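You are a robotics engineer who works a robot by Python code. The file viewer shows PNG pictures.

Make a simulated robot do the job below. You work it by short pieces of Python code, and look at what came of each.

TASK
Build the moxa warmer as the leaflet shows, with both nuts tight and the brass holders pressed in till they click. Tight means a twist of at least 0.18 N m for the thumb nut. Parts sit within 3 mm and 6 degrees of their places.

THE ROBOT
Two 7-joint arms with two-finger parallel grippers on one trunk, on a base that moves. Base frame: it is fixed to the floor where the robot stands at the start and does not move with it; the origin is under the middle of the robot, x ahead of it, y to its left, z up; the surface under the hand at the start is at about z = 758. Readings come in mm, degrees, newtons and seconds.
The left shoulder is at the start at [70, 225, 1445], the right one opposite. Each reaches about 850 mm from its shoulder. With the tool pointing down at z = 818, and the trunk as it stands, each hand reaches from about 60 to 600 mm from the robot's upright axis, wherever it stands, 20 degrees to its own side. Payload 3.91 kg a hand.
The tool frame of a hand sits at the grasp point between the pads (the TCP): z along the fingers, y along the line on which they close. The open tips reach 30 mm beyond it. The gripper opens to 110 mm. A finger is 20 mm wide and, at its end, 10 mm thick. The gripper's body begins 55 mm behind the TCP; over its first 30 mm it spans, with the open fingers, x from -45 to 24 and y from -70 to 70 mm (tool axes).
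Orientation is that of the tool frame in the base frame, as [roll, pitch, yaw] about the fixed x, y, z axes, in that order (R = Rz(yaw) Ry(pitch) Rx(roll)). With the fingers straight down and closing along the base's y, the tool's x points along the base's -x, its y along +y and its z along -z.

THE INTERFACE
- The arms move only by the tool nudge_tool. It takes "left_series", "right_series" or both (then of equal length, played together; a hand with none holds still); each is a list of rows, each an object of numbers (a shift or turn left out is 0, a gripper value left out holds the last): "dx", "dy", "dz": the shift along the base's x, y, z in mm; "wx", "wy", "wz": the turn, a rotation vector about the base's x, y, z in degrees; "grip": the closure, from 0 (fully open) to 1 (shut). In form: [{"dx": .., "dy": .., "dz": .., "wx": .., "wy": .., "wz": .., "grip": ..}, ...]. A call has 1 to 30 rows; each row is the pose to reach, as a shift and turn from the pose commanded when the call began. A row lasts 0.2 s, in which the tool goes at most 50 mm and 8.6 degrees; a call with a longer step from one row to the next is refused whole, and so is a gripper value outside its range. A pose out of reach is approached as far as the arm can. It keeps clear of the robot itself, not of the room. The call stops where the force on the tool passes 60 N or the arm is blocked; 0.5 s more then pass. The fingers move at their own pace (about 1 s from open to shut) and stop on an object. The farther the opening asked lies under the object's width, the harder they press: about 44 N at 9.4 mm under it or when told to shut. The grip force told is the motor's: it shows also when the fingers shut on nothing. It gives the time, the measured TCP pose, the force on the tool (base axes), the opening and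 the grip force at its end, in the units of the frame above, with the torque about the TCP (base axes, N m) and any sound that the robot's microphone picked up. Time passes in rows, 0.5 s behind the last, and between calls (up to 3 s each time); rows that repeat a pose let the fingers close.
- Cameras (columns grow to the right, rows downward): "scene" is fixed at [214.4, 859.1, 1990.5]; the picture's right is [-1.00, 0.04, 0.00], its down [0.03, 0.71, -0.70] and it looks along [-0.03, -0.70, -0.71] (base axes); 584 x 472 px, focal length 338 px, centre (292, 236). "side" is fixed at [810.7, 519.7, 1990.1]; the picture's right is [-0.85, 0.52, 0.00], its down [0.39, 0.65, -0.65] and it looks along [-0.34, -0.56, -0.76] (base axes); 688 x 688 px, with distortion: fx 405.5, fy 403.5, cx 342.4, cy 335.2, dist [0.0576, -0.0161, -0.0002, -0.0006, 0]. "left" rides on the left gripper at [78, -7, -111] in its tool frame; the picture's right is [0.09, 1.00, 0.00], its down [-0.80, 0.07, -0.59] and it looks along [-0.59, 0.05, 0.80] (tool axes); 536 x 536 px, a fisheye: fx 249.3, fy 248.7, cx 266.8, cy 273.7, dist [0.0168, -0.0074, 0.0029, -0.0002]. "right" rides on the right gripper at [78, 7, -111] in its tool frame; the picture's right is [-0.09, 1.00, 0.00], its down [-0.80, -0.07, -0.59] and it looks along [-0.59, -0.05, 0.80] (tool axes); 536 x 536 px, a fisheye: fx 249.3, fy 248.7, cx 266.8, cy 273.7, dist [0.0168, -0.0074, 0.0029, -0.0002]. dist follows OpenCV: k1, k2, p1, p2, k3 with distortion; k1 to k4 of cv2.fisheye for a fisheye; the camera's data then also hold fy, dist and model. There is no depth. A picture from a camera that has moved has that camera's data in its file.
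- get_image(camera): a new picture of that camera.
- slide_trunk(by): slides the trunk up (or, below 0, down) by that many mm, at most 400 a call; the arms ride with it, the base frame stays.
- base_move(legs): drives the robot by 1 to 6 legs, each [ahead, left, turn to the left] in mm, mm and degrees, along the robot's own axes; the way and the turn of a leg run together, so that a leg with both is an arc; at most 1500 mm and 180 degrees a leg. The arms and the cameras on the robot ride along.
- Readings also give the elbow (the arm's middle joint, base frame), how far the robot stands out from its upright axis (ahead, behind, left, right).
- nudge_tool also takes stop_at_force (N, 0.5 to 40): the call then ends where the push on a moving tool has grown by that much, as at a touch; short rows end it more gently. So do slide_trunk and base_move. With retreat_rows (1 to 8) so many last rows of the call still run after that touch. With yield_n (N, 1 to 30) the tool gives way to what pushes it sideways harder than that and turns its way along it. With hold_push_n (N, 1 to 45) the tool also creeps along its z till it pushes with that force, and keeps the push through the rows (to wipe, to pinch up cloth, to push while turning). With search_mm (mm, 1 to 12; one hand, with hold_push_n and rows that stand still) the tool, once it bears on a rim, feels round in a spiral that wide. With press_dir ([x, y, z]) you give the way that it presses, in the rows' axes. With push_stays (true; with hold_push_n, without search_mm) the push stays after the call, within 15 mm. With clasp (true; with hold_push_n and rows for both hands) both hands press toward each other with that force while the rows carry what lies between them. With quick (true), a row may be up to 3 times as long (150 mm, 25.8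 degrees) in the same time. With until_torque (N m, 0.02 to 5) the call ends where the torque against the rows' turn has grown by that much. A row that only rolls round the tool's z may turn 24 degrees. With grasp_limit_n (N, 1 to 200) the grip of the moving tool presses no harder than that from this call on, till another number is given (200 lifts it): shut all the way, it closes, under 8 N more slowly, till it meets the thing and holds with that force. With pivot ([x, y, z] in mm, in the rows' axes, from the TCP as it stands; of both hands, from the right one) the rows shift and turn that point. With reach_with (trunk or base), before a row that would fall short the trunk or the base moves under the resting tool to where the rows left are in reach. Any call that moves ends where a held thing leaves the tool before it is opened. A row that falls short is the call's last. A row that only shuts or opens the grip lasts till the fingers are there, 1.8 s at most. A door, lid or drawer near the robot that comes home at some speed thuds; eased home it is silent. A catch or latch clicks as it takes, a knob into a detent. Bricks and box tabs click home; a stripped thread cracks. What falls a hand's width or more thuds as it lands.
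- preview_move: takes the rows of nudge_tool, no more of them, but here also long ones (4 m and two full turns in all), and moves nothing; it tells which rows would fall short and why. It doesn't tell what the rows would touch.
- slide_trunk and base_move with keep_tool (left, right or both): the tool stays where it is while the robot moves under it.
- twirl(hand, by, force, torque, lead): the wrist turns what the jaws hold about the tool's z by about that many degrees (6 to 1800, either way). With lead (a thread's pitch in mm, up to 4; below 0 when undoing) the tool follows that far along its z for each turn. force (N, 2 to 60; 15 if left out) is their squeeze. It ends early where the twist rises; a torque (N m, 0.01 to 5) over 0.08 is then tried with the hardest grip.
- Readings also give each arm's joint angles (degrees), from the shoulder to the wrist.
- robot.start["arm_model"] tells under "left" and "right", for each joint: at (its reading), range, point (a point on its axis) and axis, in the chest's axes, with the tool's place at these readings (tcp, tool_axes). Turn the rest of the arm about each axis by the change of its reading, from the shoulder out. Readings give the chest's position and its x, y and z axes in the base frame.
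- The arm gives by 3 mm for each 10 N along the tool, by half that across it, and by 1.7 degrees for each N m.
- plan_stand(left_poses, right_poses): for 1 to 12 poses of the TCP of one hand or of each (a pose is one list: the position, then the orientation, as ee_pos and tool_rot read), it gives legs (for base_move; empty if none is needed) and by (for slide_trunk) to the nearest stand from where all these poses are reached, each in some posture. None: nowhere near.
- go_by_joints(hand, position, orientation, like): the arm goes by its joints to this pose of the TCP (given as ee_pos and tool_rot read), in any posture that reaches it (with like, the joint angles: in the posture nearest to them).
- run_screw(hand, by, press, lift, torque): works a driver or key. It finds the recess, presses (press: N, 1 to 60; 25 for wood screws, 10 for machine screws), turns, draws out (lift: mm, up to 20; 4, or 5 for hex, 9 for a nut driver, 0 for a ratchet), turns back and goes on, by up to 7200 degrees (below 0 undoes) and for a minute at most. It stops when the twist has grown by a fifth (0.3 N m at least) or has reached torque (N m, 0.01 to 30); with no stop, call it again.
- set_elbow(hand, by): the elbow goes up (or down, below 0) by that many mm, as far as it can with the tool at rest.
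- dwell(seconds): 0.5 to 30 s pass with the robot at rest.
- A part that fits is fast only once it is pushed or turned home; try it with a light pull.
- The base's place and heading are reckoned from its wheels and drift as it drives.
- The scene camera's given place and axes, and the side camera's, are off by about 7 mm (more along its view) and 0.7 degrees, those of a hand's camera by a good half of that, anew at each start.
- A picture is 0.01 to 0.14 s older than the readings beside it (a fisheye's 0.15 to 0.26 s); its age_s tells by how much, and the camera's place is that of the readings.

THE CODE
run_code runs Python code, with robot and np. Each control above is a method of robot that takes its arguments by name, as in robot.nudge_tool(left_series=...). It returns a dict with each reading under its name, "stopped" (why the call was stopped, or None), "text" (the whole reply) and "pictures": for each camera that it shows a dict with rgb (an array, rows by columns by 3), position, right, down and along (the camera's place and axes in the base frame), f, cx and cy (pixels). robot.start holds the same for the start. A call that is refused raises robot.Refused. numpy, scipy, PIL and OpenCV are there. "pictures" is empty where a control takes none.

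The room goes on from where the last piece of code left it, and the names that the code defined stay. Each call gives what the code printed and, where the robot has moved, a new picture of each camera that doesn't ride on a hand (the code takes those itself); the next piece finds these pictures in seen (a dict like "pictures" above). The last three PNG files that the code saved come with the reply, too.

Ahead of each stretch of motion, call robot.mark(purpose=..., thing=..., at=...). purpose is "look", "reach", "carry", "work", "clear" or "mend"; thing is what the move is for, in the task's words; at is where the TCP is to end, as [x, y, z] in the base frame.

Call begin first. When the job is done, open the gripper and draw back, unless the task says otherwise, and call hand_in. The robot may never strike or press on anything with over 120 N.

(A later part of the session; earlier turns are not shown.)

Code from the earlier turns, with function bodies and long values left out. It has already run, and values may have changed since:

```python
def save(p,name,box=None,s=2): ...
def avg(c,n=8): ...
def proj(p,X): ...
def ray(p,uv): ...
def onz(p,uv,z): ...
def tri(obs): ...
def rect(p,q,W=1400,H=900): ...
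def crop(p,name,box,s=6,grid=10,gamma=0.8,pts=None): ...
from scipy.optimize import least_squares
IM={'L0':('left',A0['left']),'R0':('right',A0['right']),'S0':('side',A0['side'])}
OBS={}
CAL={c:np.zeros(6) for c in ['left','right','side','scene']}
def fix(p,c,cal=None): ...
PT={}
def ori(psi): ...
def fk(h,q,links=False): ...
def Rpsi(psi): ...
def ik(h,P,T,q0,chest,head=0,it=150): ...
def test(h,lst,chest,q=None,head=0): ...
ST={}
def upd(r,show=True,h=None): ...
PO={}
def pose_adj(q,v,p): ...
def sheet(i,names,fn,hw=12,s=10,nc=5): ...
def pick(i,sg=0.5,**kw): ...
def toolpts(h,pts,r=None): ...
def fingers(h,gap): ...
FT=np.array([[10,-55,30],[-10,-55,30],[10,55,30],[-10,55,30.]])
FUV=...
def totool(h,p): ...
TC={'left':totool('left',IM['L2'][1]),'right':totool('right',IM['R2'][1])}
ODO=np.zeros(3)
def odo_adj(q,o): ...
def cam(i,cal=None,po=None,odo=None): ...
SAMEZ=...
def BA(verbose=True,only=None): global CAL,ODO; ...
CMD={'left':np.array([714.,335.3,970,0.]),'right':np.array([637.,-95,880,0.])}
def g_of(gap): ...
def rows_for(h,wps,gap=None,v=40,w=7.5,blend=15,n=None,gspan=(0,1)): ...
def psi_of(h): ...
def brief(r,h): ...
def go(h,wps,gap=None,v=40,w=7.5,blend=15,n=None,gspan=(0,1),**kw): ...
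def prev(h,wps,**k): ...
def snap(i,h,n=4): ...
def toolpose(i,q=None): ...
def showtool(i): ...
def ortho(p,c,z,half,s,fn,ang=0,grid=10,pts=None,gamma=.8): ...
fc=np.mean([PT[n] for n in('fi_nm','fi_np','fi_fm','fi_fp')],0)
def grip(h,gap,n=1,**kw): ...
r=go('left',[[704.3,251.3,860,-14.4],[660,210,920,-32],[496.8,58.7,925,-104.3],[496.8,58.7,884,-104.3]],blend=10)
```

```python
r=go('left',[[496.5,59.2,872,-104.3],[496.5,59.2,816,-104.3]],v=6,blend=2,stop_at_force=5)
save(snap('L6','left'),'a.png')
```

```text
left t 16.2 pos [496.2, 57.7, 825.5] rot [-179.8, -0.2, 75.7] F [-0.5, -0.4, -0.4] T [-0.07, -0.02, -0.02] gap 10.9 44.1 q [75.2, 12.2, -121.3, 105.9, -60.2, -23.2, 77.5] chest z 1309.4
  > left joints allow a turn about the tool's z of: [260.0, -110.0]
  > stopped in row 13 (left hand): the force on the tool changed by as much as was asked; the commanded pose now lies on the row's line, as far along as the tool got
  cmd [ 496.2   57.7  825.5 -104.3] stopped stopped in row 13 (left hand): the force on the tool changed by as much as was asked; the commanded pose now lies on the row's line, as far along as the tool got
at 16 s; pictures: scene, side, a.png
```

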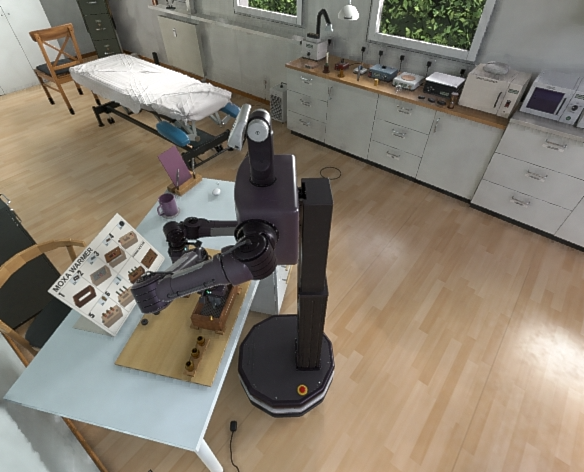

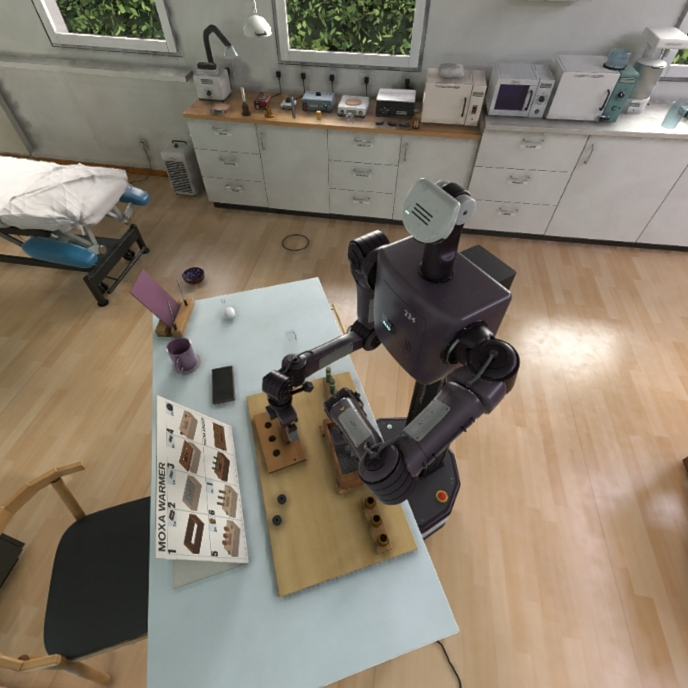

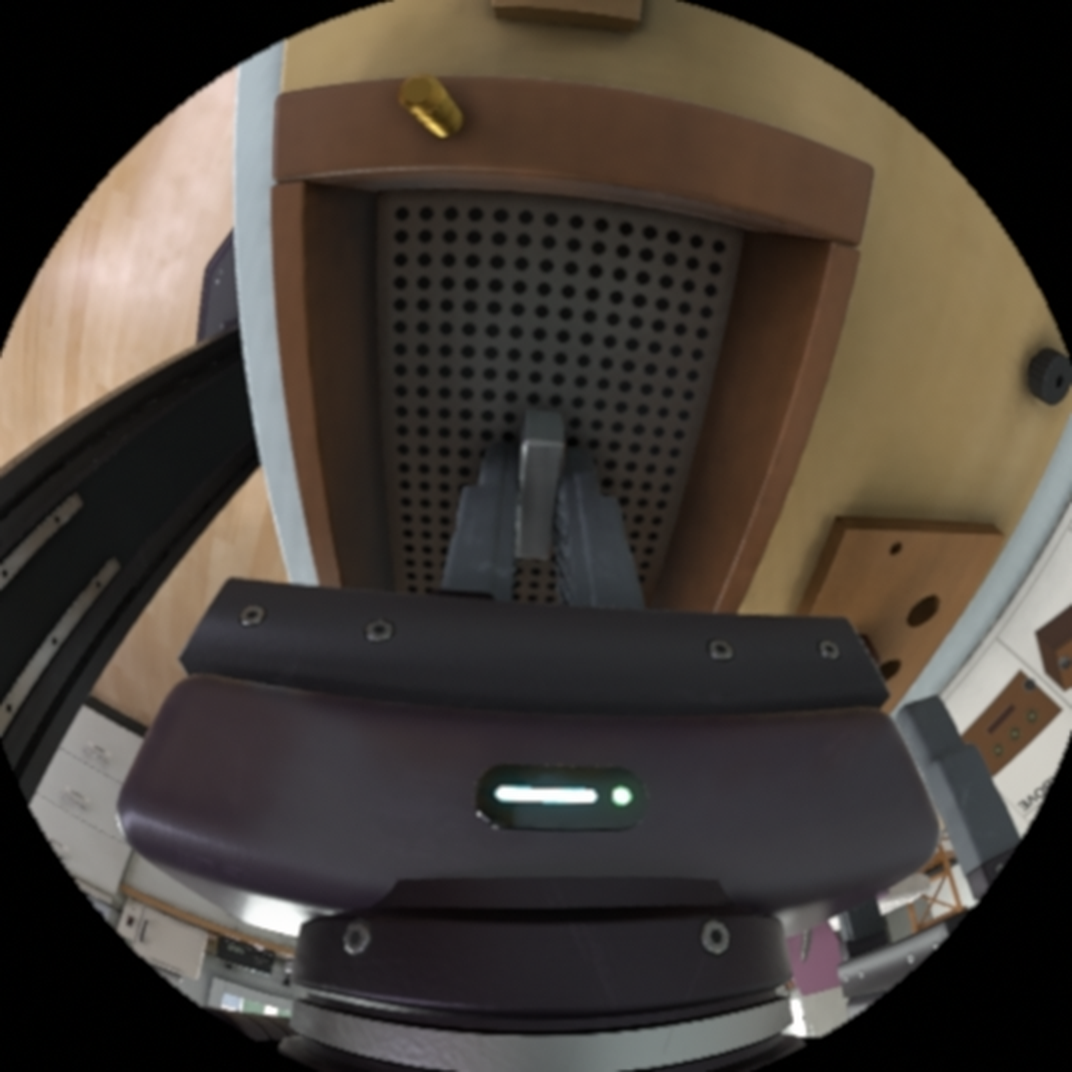

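```python
pick('L5',st_p=(117,148),fo_np=(636,133),fo_fp=(905,131),nA=(1160,138),lh_p=(127,393),lb3=(383,389),lc_np=(638,398),lc_fp=(896,397))
def go2(L,R,**kw):
    a,ea=rows_for('left',**L);b,eb=rows_for('right',**R);n=max(len(a),len(b))
    a,ea=rows_for('left',**L,n=n);b,eb=rows_for('right',**R,n=n)
    r=upd(robot.nudge_tool(left_series=a,right_series=b,**kw),False)
    for h,e in(('left',ea),('right',eb)):
        brief(r,h);CMD[h]=e.copy() if not r['stopped'] else np.r_[r[h+'_ee_pos'],psi_of(h)]
    print(CMD,r['stopped']);return r
CMD['left']=np.array([496.5,59.2,825,-104.3])
lc=(PT['lh_m']+PT['lh_p'])/2;d=PT['lh_p']-PT['lh_m'];la=np.degrees(np.arctan2(d[1],d[0]));print(lc,la,np.linalg.norm(d))
robot.mark(purpose='clear',thing='mesh screen',at=[660,165,945])
grip('left',30)
robot.mark(purpose='reach',thing='lid',at=[lc[0],lc[1],815])
r=go2(dict(wps=[[496.5,59.2,900,-104.3],[540,88,935,-104.3],[660,165,945,-104.3]],gap=44,gspan=(.4,1),blend=10),dict(wps=[[lc[0],lc[1],850,la]],gap=40))
save(snap('L7','left'),'a.png');save(snap('R7','right'),'b.png')
```

```text
[ 640.72 -101.97  780.09] 80.17800445248167 189.67241521927681
left t 17.6 pos [496.7, 58.1, 825.7] rot [-179.7, -0.2, 75.7] F [0.1, -0.2, -0.1] T [-0.01, 0.01, 0.0] gap 30.2 0.0 q [75.2, 12.4, -121.3, 105.9, -60.2, -23.0, 77.3] chest z 1309.5
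  > left_mean force: [0.06, 0.17, -0.19]
  > right_mean force: [0.12, -0.18, 0.06]
  > left joints allow a turn about the tool's z of: [260.0, -110.0]
left t 19.4 pos [494.8, 59.8, 854.5] rot [-179.7, -0.2, 75.7] F [-0.6, 0.5, 0.3] T [-0.01, -0.02, 0.01] gap 30.2 0.1 q [77.9, 13.8, -118.8, 110.6, -64.0, -21.8, 80.7] chest z 1309.5
  > right hand out of reach, approached as far as the arm can: row 2 (row 2: the arm would meet the robot's body; short by 2.0 mm and 5.0 degrees)
  > left joints allow a turn about the tool's z of: [270.0, -100.0]
  > right joints allow a turn about the tool's z of: [200.0, 0.0]
right t 19.4 pos [637.0, -95.4, 879.2] rot [180.0, -0.2, -177.6] F [-0.7, 0.7, -0.5] T [-0.01, 0.03, 0.0] gap 39.6 0.0 q [-2.3, -4.5, -8.5, 104.1, -21.1, -103.5, 26.3] chest z 1309.5
  > right hand out of reach, approached as far as the arm can: row 2 (row 2: the arm would meet the robot's body; short by 2.0 mm and 5.0 degrees)
  > left joints allow a turn about the tool's z of: [270.0, -100.0]
  > right joints allow a turn about the tool's z of: [200.0, 0.0]
{'left': array([ 660. ,  165. ,  945. , -104.3]), 'right': array([ 640.72, -101.97,  850.  ,   80.18])} None
at 19 s; pictures: scene, side, a.png, b.png
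```

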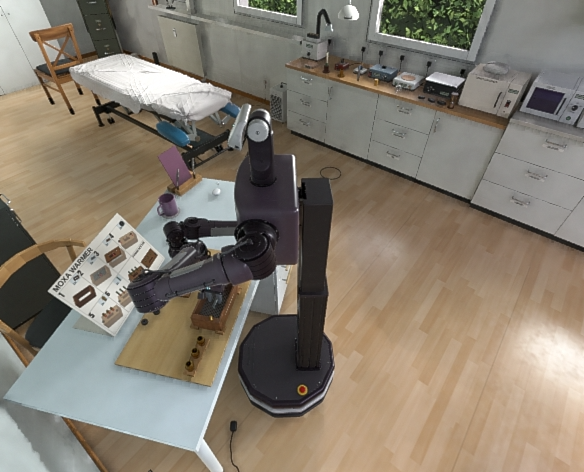

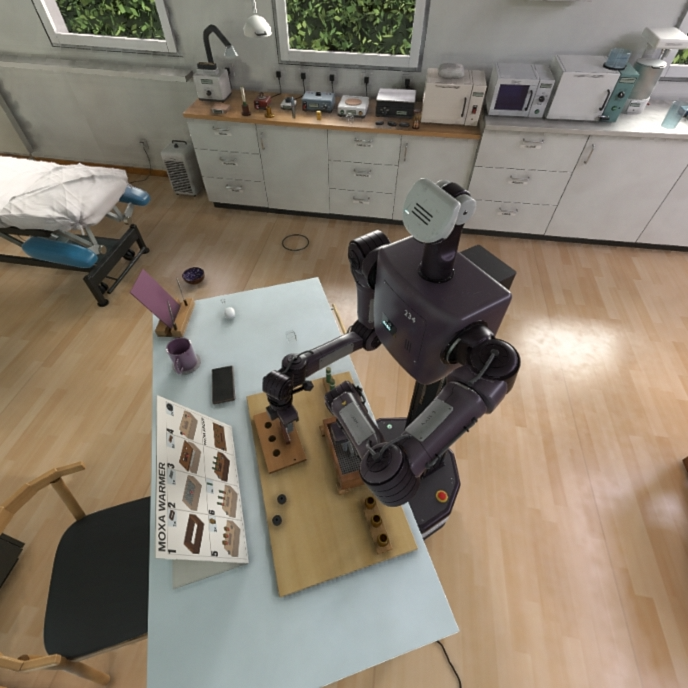

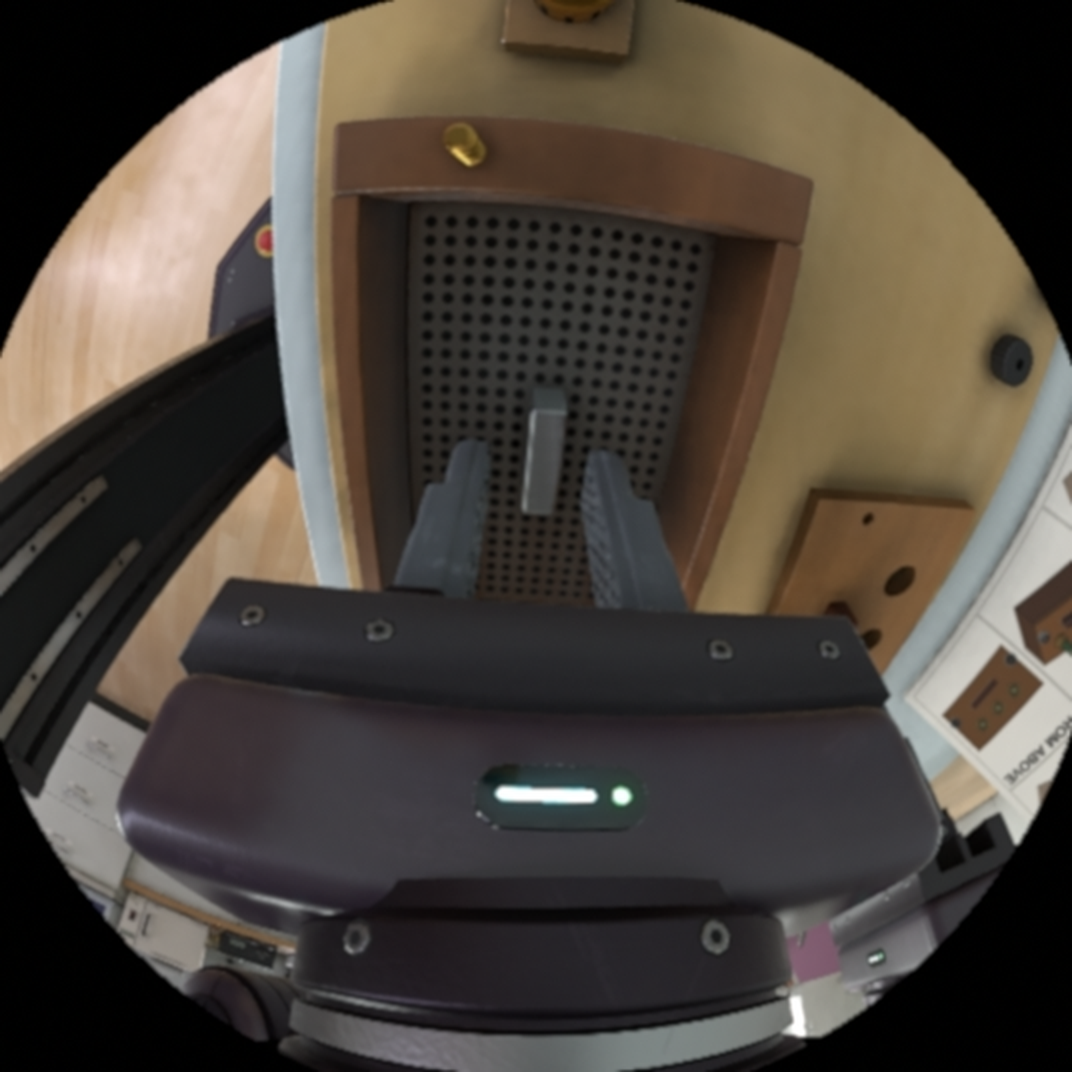

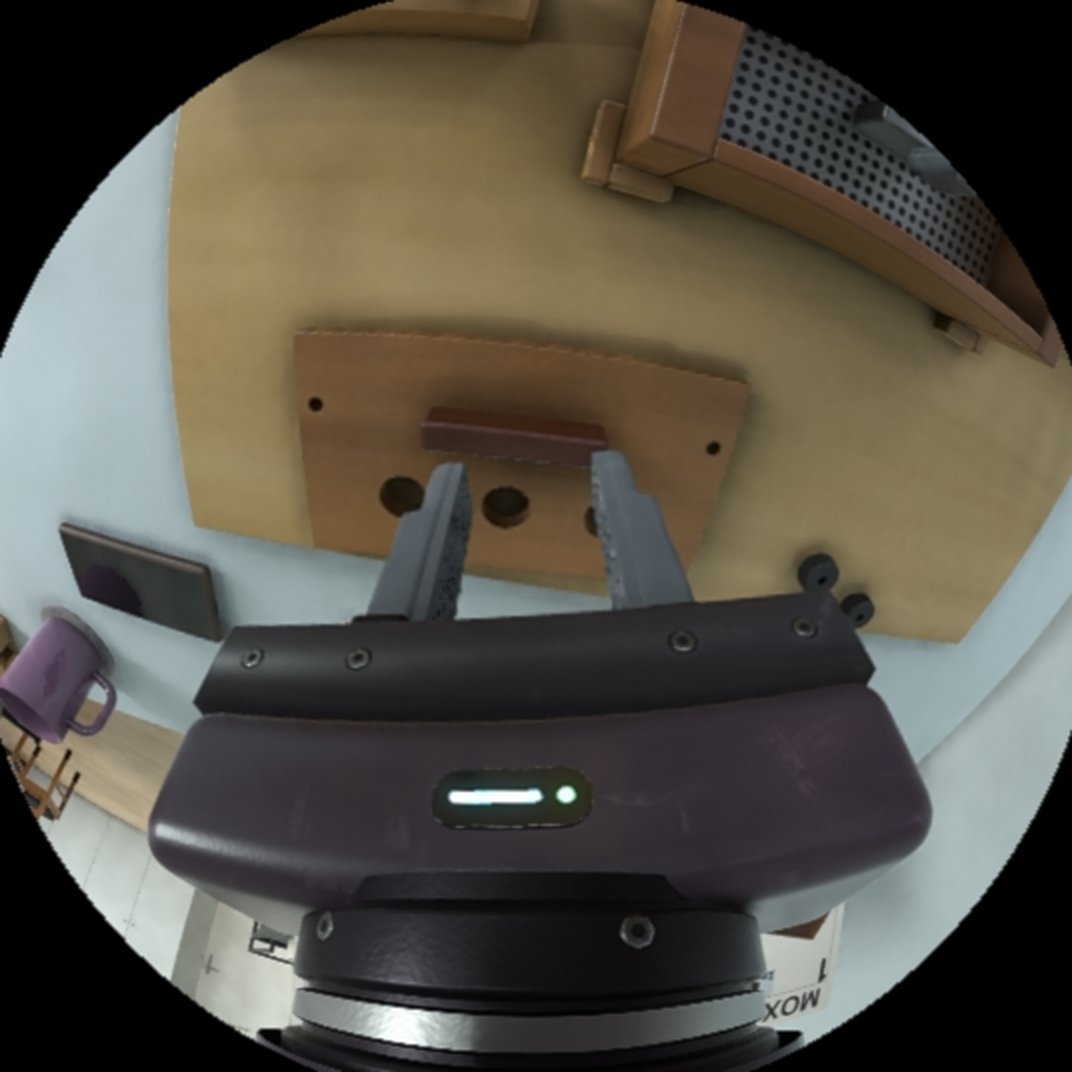

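```python
CMD['left']=np.array([495.5,60.5,854.5,-104.3]);CMD['right']=np.array([637.,-95.4,879.2,2.4])
def go(h,wps,gap=None,v=40,w=7.5,blend=15,n=None,gspan=(0,1),**kw):
    rows,end=rows_for(h,wps,gap,v,w,blend,n,gspan)
    t=robot.preview_move(**{h+'_series':rows})['text']
    if 'every row is in reach' not in t: raise RuntimeError(t)
    r=upd(robot.nudge_tool(**{h+'_series':rows},**kw),False);brief(r,h)
    if 'out of reach' in r['text']: r['stopped']=r['stopped'] or 'short'
    CMD[h]=end.copy() if not r['stopped'] else np.r_[r[h+'_ee_pos'],psi_of(h)]
    print('  cmd',CMD[h],'stopped',bool(r['stopped']));return r
def go2(L,R,dry=False,**kw):
    a,ea=rows_for('left',**L);b,eb=rows_for('right',**R);n=max(len(a),len(b))
    a,ea=rows_for('left',**L,n=n);b,eb=rows_for('right',**R,n=n)
    t=robot.preview_move(left_series=a,right_series=b)['text']
    if dry: print(n,t);return
    if 'every row is in reach' not in t: raise RuntimeError(t)
    r=upd(robot.nudge_tool(left_series=a,right_series=b,**kw),False)
    if 'out of reach' in r['text']: r['stopped']=r['stopped'] or 'short'
    for h,e in(('left',ea),('right',eb)):
        brief(r,h);CMD[h]=e.copy() if not r['stopped'] else np.r_[r[h+'_ee_pos'],psi_of(h)]
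    print(CMD,r['stopped']);return r
go2(dict(wps=[[496.5,59.2,900,-104.3],[540,75,925,-104.3],[700,110,915,-85],[777,122.5,860,-75]],gap=44,gspan=(.4,1),blend=10),dict(wps=[[lc[0],lc[1],850,la-180]],gap=40),dry=True)
prev('left',[[496.5,59.2,900,-104.3],[540,75,925,-104.3],[700,110,915,-85],[777,122.5,860,-75],[777,122.5,800,-75]])
test('right',[([640,-102,850],-50),([640,-102,815],-100),([640,-102,915],-100),([472,65,915],-104),([472,65,880],-104)],[217,33,1309.5],q=ST['right_joint angles'])
sheet('L7','st_p sb_p fo_np fo_fp fi_np fi_fp nA lh_p lb3 lc_np lc_fp'.split(),'a.png',nc=5,hw=16,s=8)
sheet('L6','st_p sb_p fo_np fo_fp fi_np fi_fp nA lh_p lb3 lc_np lc_fp'.split(),'b.png',nc=5,hw=16,s=8)
```

```text
16 every row is in reach
13 every row is in reach
right [640, -102, 850] -50 [ -1.   3. -19.  99.  16. -98.  53.] 0.0 0.0 [ 297. -201. 1009.]
right [640, -102, 815] -100 [  1.   2. -23.  92.  38. -93.  85.] 0.0 0.0 [ 305. -194. 1010.]
right [640, -102, 915] -100 [   4.    8.  -25.  107.   27. -110.   99.] 0.0 0.0 [ 321. -225. 1013.]
right [472, 65, 915] -104 [  10.   13.  -72.  115.   41. -111.  137.] 0.0 0.0 [ 341. -243. 1019.]
right [472, 65, 880] -104 [   7.   13.  -72.  111.   46. -106.  131.] 0.0 0.0 [ 327. -240. 1016.]
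at 19 s; pictures: scene, side, a.png, b.png
```

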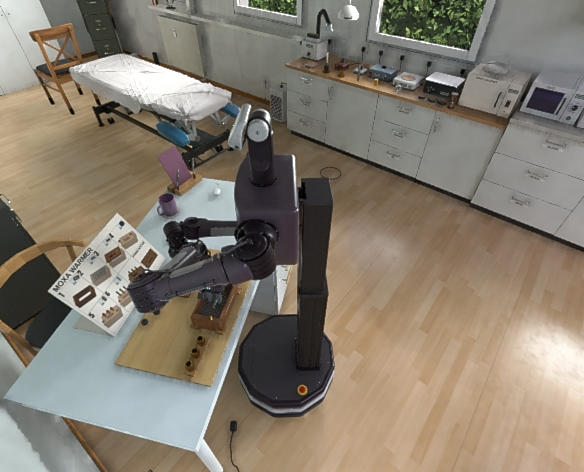

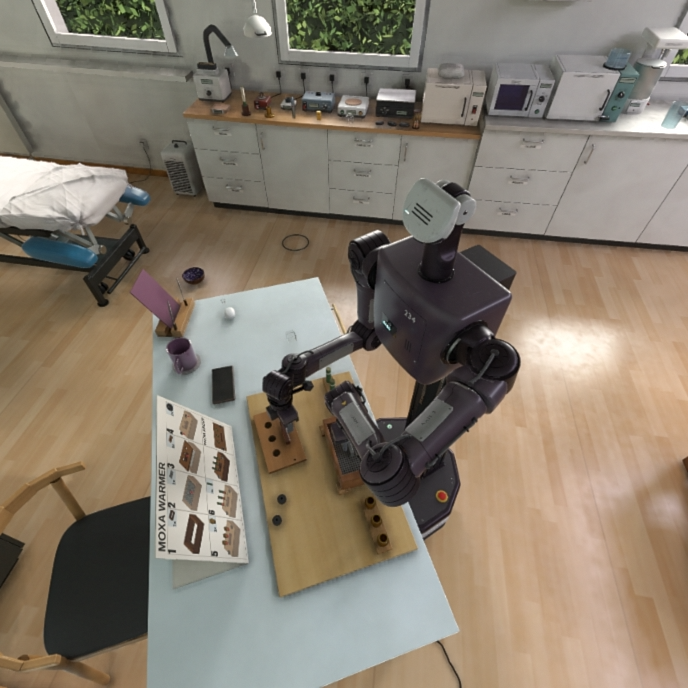

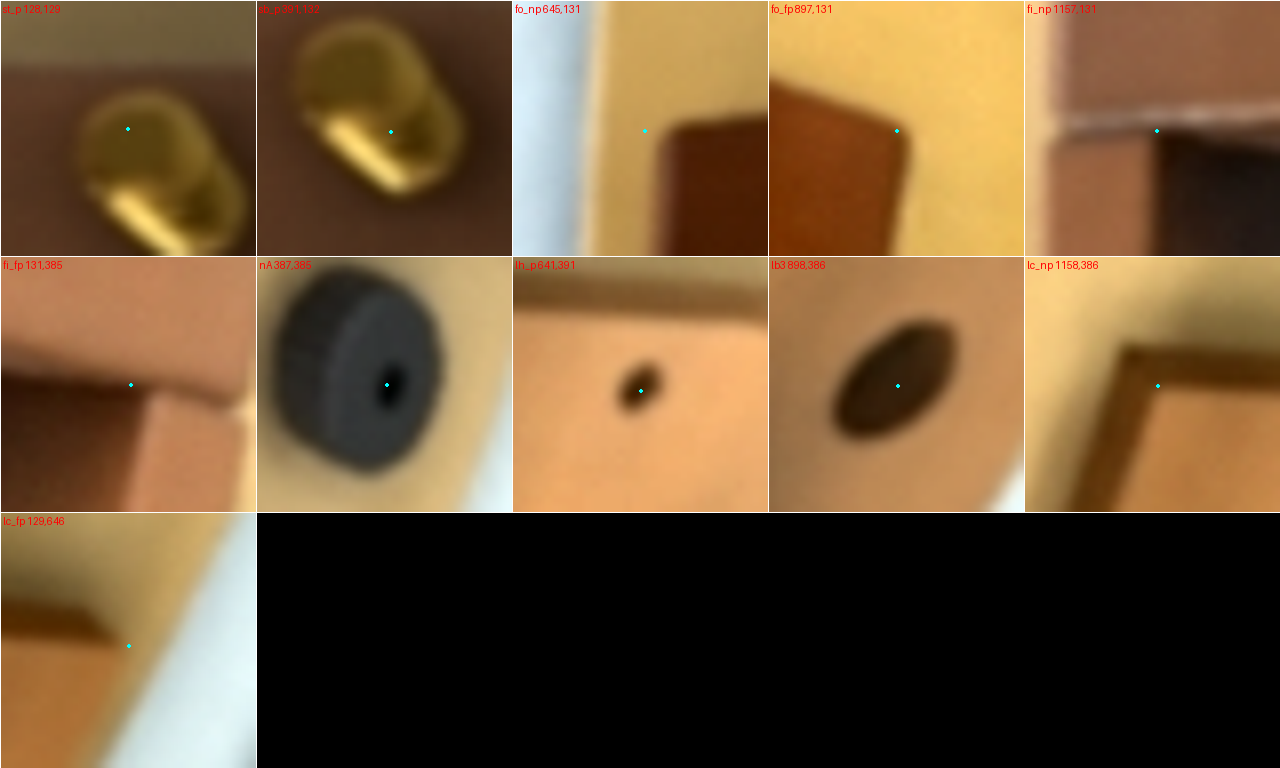

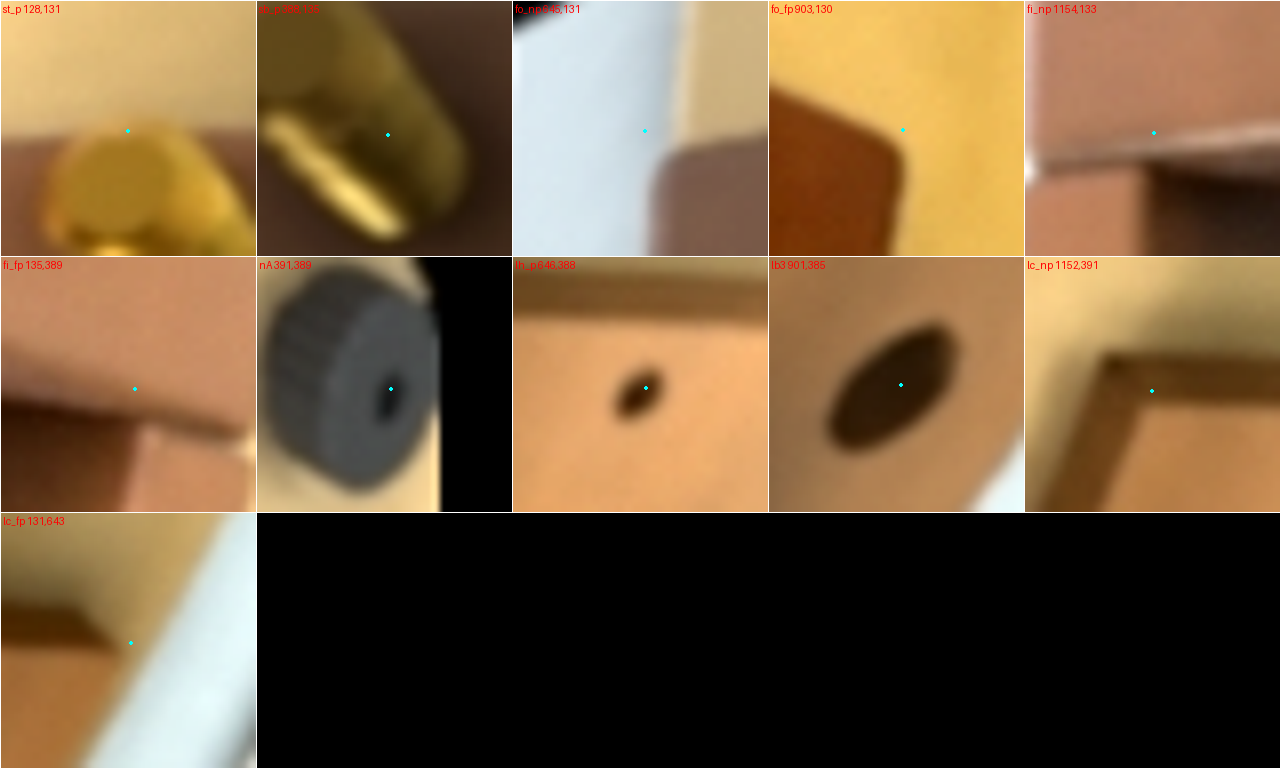

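```python
pick('L7',st_p=(139,146),fo_np=(665,127),fo_fp=(914,132),fi_np=(1154,133),fi_fp=(146,387),nA=(391,387),lh_p=(640,388),lb3=(895,380),lc_np=(1157,386),lc_fp=(124,646))
pick('L6',sg=.7,st_p=(119,184),fo_np=(654,153),fo_fp=(909,146),fi_np=(1145,161),fi_fp=(138,420),nA=(390,398),lh_p=(638,394),lb3=(893,388),lc_np=(1141,405),lc_fp=(122,650))
robot.mark(purpose='reach',thing='lid',at=[lc[0],lc[1],815])
r=go2(dict(wps=[[496.5,59.2,900,-104.3],[540,80,925,-104.3],[700,120,915,-85],[777,122.5,860,-75]],gap=44,gspan=(.4,1),blend=10),dict(wps=[[lc[0],lc[1],850,la-180]],gap=40))
save(snap('L8','left'),'a.png');save(snap('R8','right'),'b.png')
sheet('R8','lh_m lh_p lb1 lb2 lb3 lc_np lc_fp fo_fm fi_fm sb_m st_m nA fi_nm fo_nm k1 k2 k3'.split(),'c.png',nc=5,hw=16,s=8)
```

```text
left t 23.0 pos [777.4, 122.5, 858.9] rot [-179.6, -0.4, 105.1] F [-0.1, -0.6, -0.2] T [-0.02, -0.02, 0.01] gap 44.1 0.1 q [80.0, 9.1, -114.0, 54.2, -63.8, 6.2, 63.9] chest z 1310.2
  > left joints allow a turn about the tool's z of: [260.0, -130.0]
  > right joints allow a turn about the tool's z of: [110.0, -110.0]
right t 23.0 pos [639.0, -102.6, 850.5] rot [179.9, -0.2, 80.4] F [-0.4, 0.2, 0.2] T [0.0, 0.0, 0.0] gap 39.6 0.0 q [-0.8, 3.8, -21.4, 100.4, 22.9, -98.5, 98.6] chest z 1310.2
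  > left joints allow a turn about the tool's z of: [260.0, -130.0]
  > right joints allow a turn about the tool's z of: [110.0, -110.0]
{'left': array([777. , 122.5, 860. , -75. ]), 'right': array([ 640.72, -101.97,  850.  ,  -99.82])} None
at 23 s; pictures: scene, side, a.png, b.png, c.png
```

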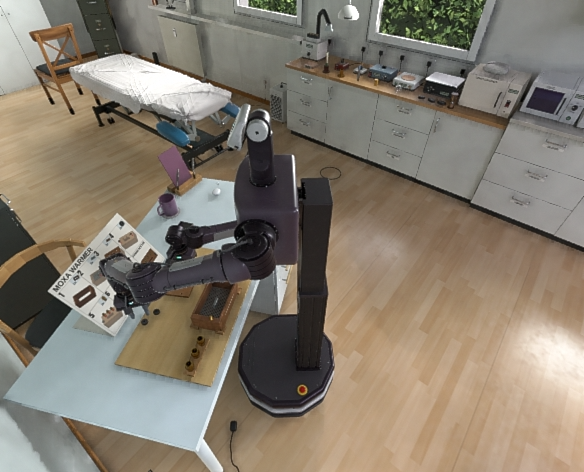

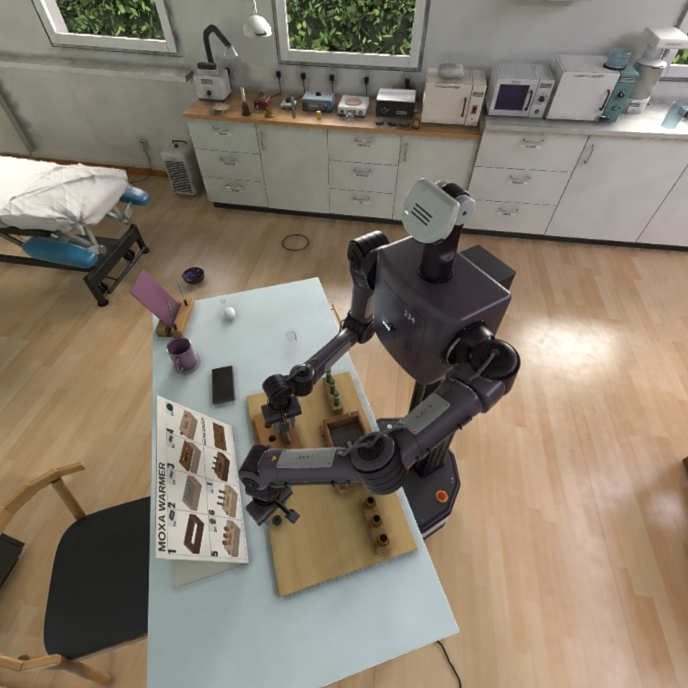

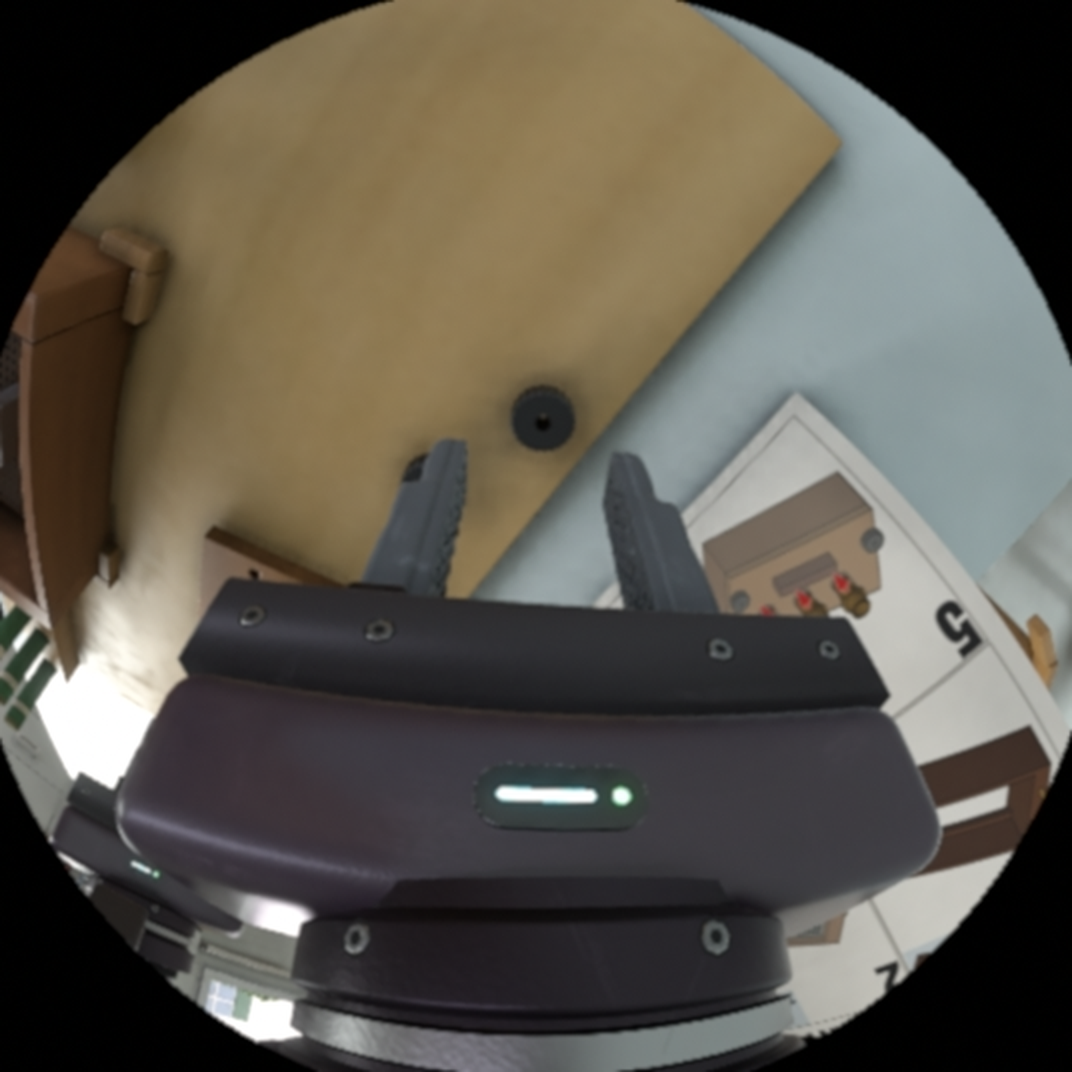

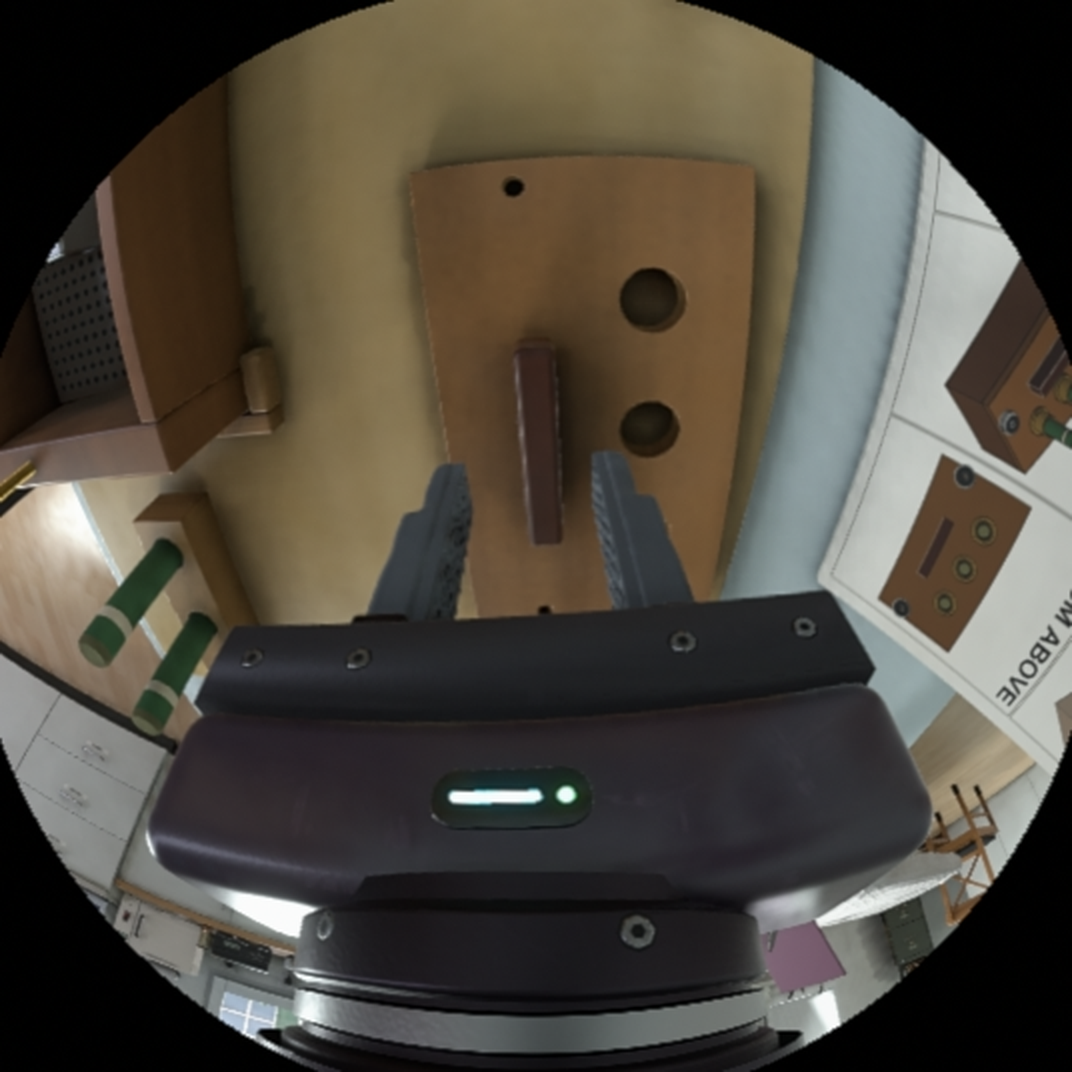

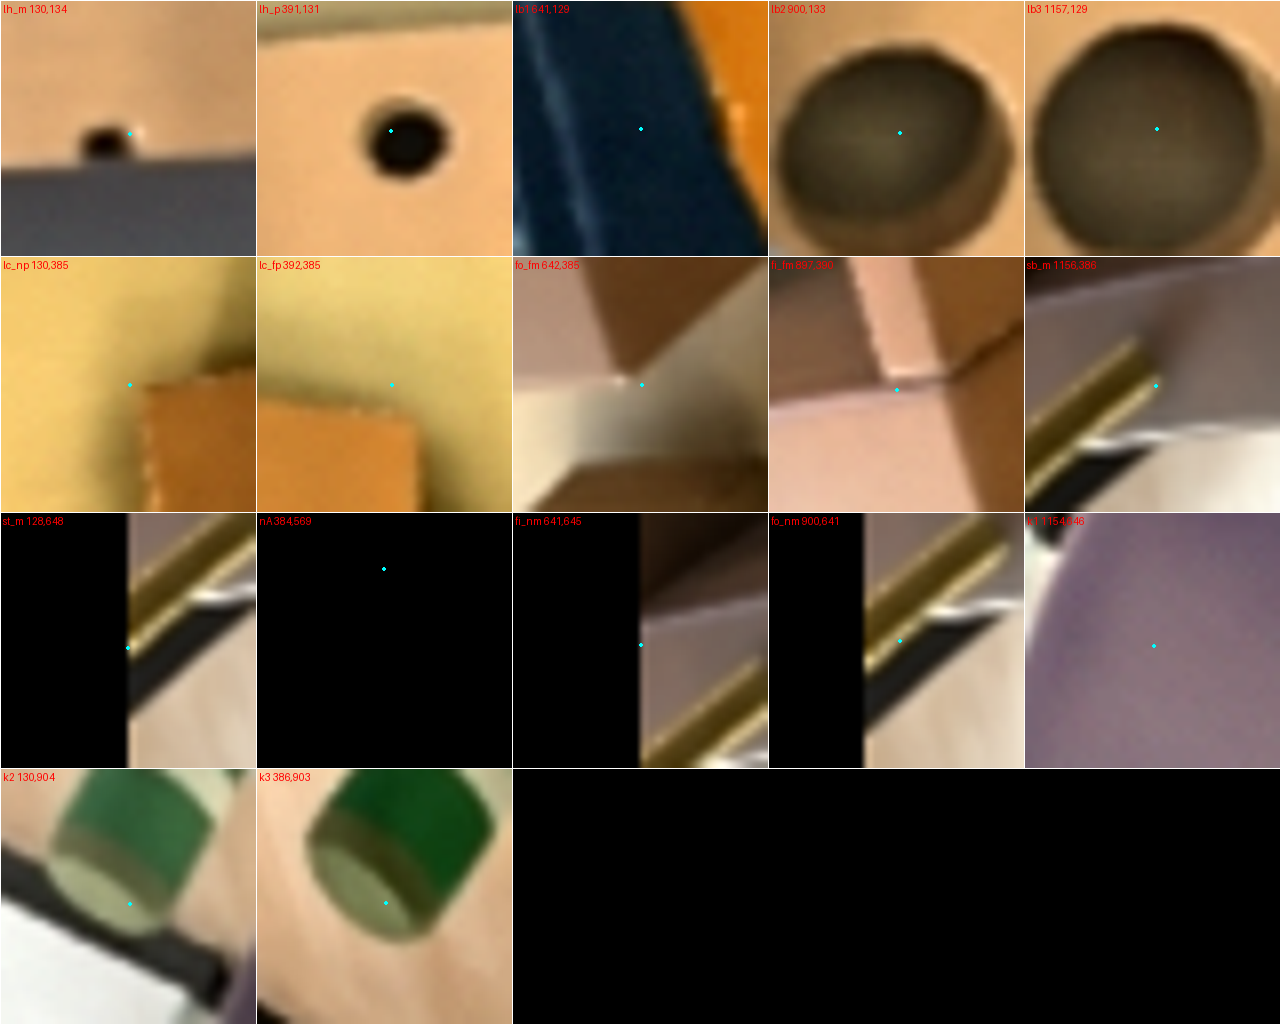

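```python
pick('R8',lh_m=(105,145),lh_p=(404,138),lb2=(896,152),lb3=(1164,150),lc_np=(142,387),lc_fp=(420,415),fo_fm=(631,382),fi_fm=(888,385),sb_m=(1146,361),k2=(105,890),k3=(361,888))
import inspect
PSG=np.array([1.,1.,1.,.2,.2,.3])
def BA(verbose=True,only=None):
    global CAL,ODO
    names=sorted({n for o in OBS.values() for n in o if sum(n in o2 for o2 in OBS.values())>=2})
    x0=[tri([(cam(i),o[n][:2]) for i,o in OBS.items() if n in o])[0] for n in names]
    cams=['left','right','side','scene'];ims=[i for i in OBS if IM[i][0] in('left','right')];b=27+6*len(ims)
    def un(x): return {c:x[6*i:6*i+6] for i,c in enumerate(cams)},x[24:27],{n:x[27+6*i:33+6*i] for i,n in enumerate(ims)},{n:x[b+3*i:b+3+3*i] for i,n in enumerate(names)}
    def f(x):
        cal,odo,po,pt=un(x);r=[odo/[4,4,.4]]
        for c in cams:
            s=np.array([2.3,2.3,3,.35,.35,.35]) if c in('left','right') else np.array([4,4,7,.4,.4,.4])
            r.append(cal[c]/s)
        for h in TC:
            e=proj(fix(TC[h],h,cal),FT)-FUV[h];r+=[e.ravel()/1.,e.mean(0)/.5]
        for i in ims: r.append(po[i]/PSG)
        for i,o in OBS.items():
            ns=[n for n in o if n in pt]
            if ns: r.append(((proj(cam(i,cal,po,odo),np.array([pt[n] for n in ns]))-np.array([o[n][:2] for n in ns]))/np.array([[o[n][2] if len(o[n])>2 else 0.5] for n in ns])).ravel()/.7)
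        for g in SAMEZ:
            z=np.array([pt[n][2] for n in g if n in pt])
            if len(z): r.append((z-z.mean())/.3)
        return np.concatenate(r)
    s=least_squares(f,np.concatenate([CAL[c] for c in cams]+[ODO]+[PO.get(i,np.zeros(6)) for i in ims]+x0),loss='soft_l1',f_scale=2,max_nfev=12)
    CAL,ODO,po,pt=un(s.x);PT.update(pt);PO.update(po)
    sd=np.sqrt(np.diag(np.linalg.pinv(s.jac.T@s.jac)))
    for i,c in enumerate(cams[:3]): print(c,CAL[c],sd[6*i:6*i+6])
    print('odo',ODO,sd[24:27])
    for i in ims: print(i,PO[i])
    for j,n in enumerate(names):
        if only and not n.startswith(only): continue
        e={i:np.round(proj(cam(i),pt[n])-o[n][:2],1).tolist() for i,o in OBS.items() if n in o}
        print(n,pt[n].round(1),sd[b+3*j:b+3+3*j].round(1),len(e),{i:v for i,v in e.items() if np.hypot(*v)>.7})
BA()
t=showtool('R8');showtool('L5');showtool('L6');showtool('L7')
lc=(PT['lh_m']+PT['lh_p'])/2;d=PT['lh_p']-PT['lh_m'];la=np.degrees(np.arctan2(d[1],d[0]));print(lc,la-180,np.linalg.norm(d))
sc=(PT['st_m']+PT['st_p'])/2;d=PT['st_p']-PT['st_m'];sa=np.degrees(np.arctan2(d[1],d[0]));print(sc,sa-180,np.linalg.norm(d))
ortho(cam('R8'),lc,lc[2],(115,95),5,'a.png',ang=la-180)
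ortho(cam('R8'),lc,lc[2]+21,(50,30),10,'b.png',ang=la-180)
```

```text
left [-0.55  2.3   2.44 -0.33 -0.04  0.02] [0.37 0.44 0.71 0.13 0.11 0.12]
right [ 1.04  0.19 -1.14 -0.02  0.17 -0.1 ] [0.46 0.44 0.72 0.13 0.14 0.14]
side [-0.67  4.69 -0.85  0.22  0.1  -0.25] [3.23 3.55 2.44 0.16 0.14 0.17]
odo [-0.5   1.    0.02] [1.1  1.18 0.16]
L0 [ 0.04  0.12  1.08 -0.12  0.16  0.  ]
R0 [-0.22 -0.21 -0.33  0.1  -0.04 -0.02]
R1 [-0.9  -0.59  1.38 -0.    0.15 -0.18]
L1 [-0.94 -0.88  0.59 -0.01  0.18 -0.11]
L2 [ 0.41 -0.41  0.56 -0.   -0.01 -0.06]
R2 [ 1.78  1.15 -0.5   0.05 -0.03 -0.15]
L3 [-0.24 -0.6  -0.41 -0.17  0.02 -0.1 ]
L5 [ 0.89  0.13 -1.27 -0.13  0.07 -0.04]
L7 [-0.8  -0.07 -0.17 -0.16 -0.09 -0.01]
L6 [ 0.21  0.57 -0.01  0.01 -0.08 -0.05]
R8 [-0.07  0.73 -0.61  0.02  0.16  0.97]
fi_fm [525.5 -36.4 838.3] [0.6 0.6 0.9] 6 {'S0': [-0.7, -0.2]}
fi_fp [567.4 127.6 838.2] [0.5 0.5 0.9] 7 {}
fi_nm [425.8 -11.2 838.1] [0.7 0.7 0.9] 3 {}
fi_np [467.5 153.  838.2] [0.6 0.6 0.9] 5 {}
fo_fm [527.8 -56.7 838.1] [0.6 0.6 0.9] 6 {}
fo_fp [579.7 144.5 838.1] [0.6 0.5 0.9] 7 {'S0': [-0.4, 1.0]}
fo_nm [414.2 -27.4 837.9] [0.8 0.8 0.9] 3 {}
fo_np [465.4 173.8 837.4] [0.6 0.6 1.1] 4 {}
h1 [534.1 223.9 819. ] [0.6 0.6 1. ] 6 {}
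h2 [546.3 272.3 819. ] [0.7 0.6 1. ] 6 {}
h3 [558.7 320.8 818.9] [0.7 0.6 1. ] 5 {}
k1 [ 424.9 -200.2  868.1] [0.9 1.  1. ] 2 {}
k2 [ 437.1 -152.7  868.1] [0.8 0.8 1. ] 5 {}
k3 [ 449.4 -104.3  868.2] [0.7 0.7 0.9] 5 {}
lb1 [ 677.5 -161.1  780.8] [0.8 0.9 1. ] 5 {}
lb2 [ 686.8 -110.   780.7] [0.7 0.8 1. ] 7 {}
lb3 [695.6 -59.  780.7] [0.7 0.7 1. ] 10 {}
lc_fp [742.1 -13.3 780.4] [0.7 0.7 1. ] 10 {'R1': [-0.1, 0.8]}
lc_nm [ 589.2 -199.5  778.9] [0.8 1.  1.5] 5 {}
lc_np [624.1   7.  779.9] [0.6 0.6 0.9] 11 {}
lh_m [ 624.1 -195.5  781. ] [0.8 0.9 1. ] 7 {}
lh_p [656.7  -8.8 780.8] [0.6 0.6 0.9] 12 {}
m_fm [772.9 180.8 772.3] [0.8 0.7 1.1] 6 {}
m_fp [798.3 278.5 772.4] [0.9 0.8 1.1] 5 {'R1': [-0.8, -0.3]}
m_nm [610.8 222.3 772. ] [0.6 0.5 1. ] 8 {}
m_np [635.9 320.8 772.1] [0.7 0.6 1.1] 7 {'R0': [0.7, 0.1]}
mat_fm [ 694.2 -310.8  768.4] [1.3 1.8 2.1] 3 {}
mat_fp [848.  287.3 769.1] [1.  0.8 1.3] 5 {}
mat_np [482.  380.9 768.3] [0.9 0.8 1.5] 4 {}
nA [741.6  77.1 784.8] [0.7 0.6 1. ] 8 {}
nB [777.7 122.4 784.8] [0.7 0.7 1. ] 6 {}
sb_m [448.5 -27.  838.1] [0.7 0.7 1. ] 4 {}
sb_p [495.6 156.6 839. ] [0.6 0.6 1. ] 4 {'R0': [-0.8, 0.3]}
st_m [449.  -26.8 860.8] [0.7 0.7 0.9] 3 {}
st_p [496.1 156.5 861. ] [0.5 0.5 0.9] 7 {'R0': [-0.5, -0.5]}
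tab [704.5 250.  794. ] [1.1 0.9 1.9] 2 {}
R8 tool [ 639.9 -102.2  851.3] psi -98.83 zaxis [-0.03  0.15] | read [639.0, -102.6, 850.5] cmd [ 640.72 -101.97  850.    -99.82]
L5 tool [496.9  57.7 886.3] psi -104.17 zaxis [-0.15  0.07] | read [496.2, 55.3, 887.1] cmd [ 496.8   58.7  884.  -104.3]
L6 tool [496.8  58.4 825.1] psi -104.13 zaxis [0.03 0.03] | read [496.2, 57.7, 825.5] cmd [ 496.2   57.7  825.5 -104.3]
L7 tool [495.7  61.  854. ] psi -104.15 zaxis [-0.02  0.09] | read [494.8, 59.8, 854.5] cmd [ 660.   165.   945.  -104.3]
[ 640.39 -102.14  780.91] -99.91715604614532 189.50748312056416
[472.52  64.85 860.91] -104.4025246965569 189.23932529764048
at 23 s; pictures: a.png, b.png
```

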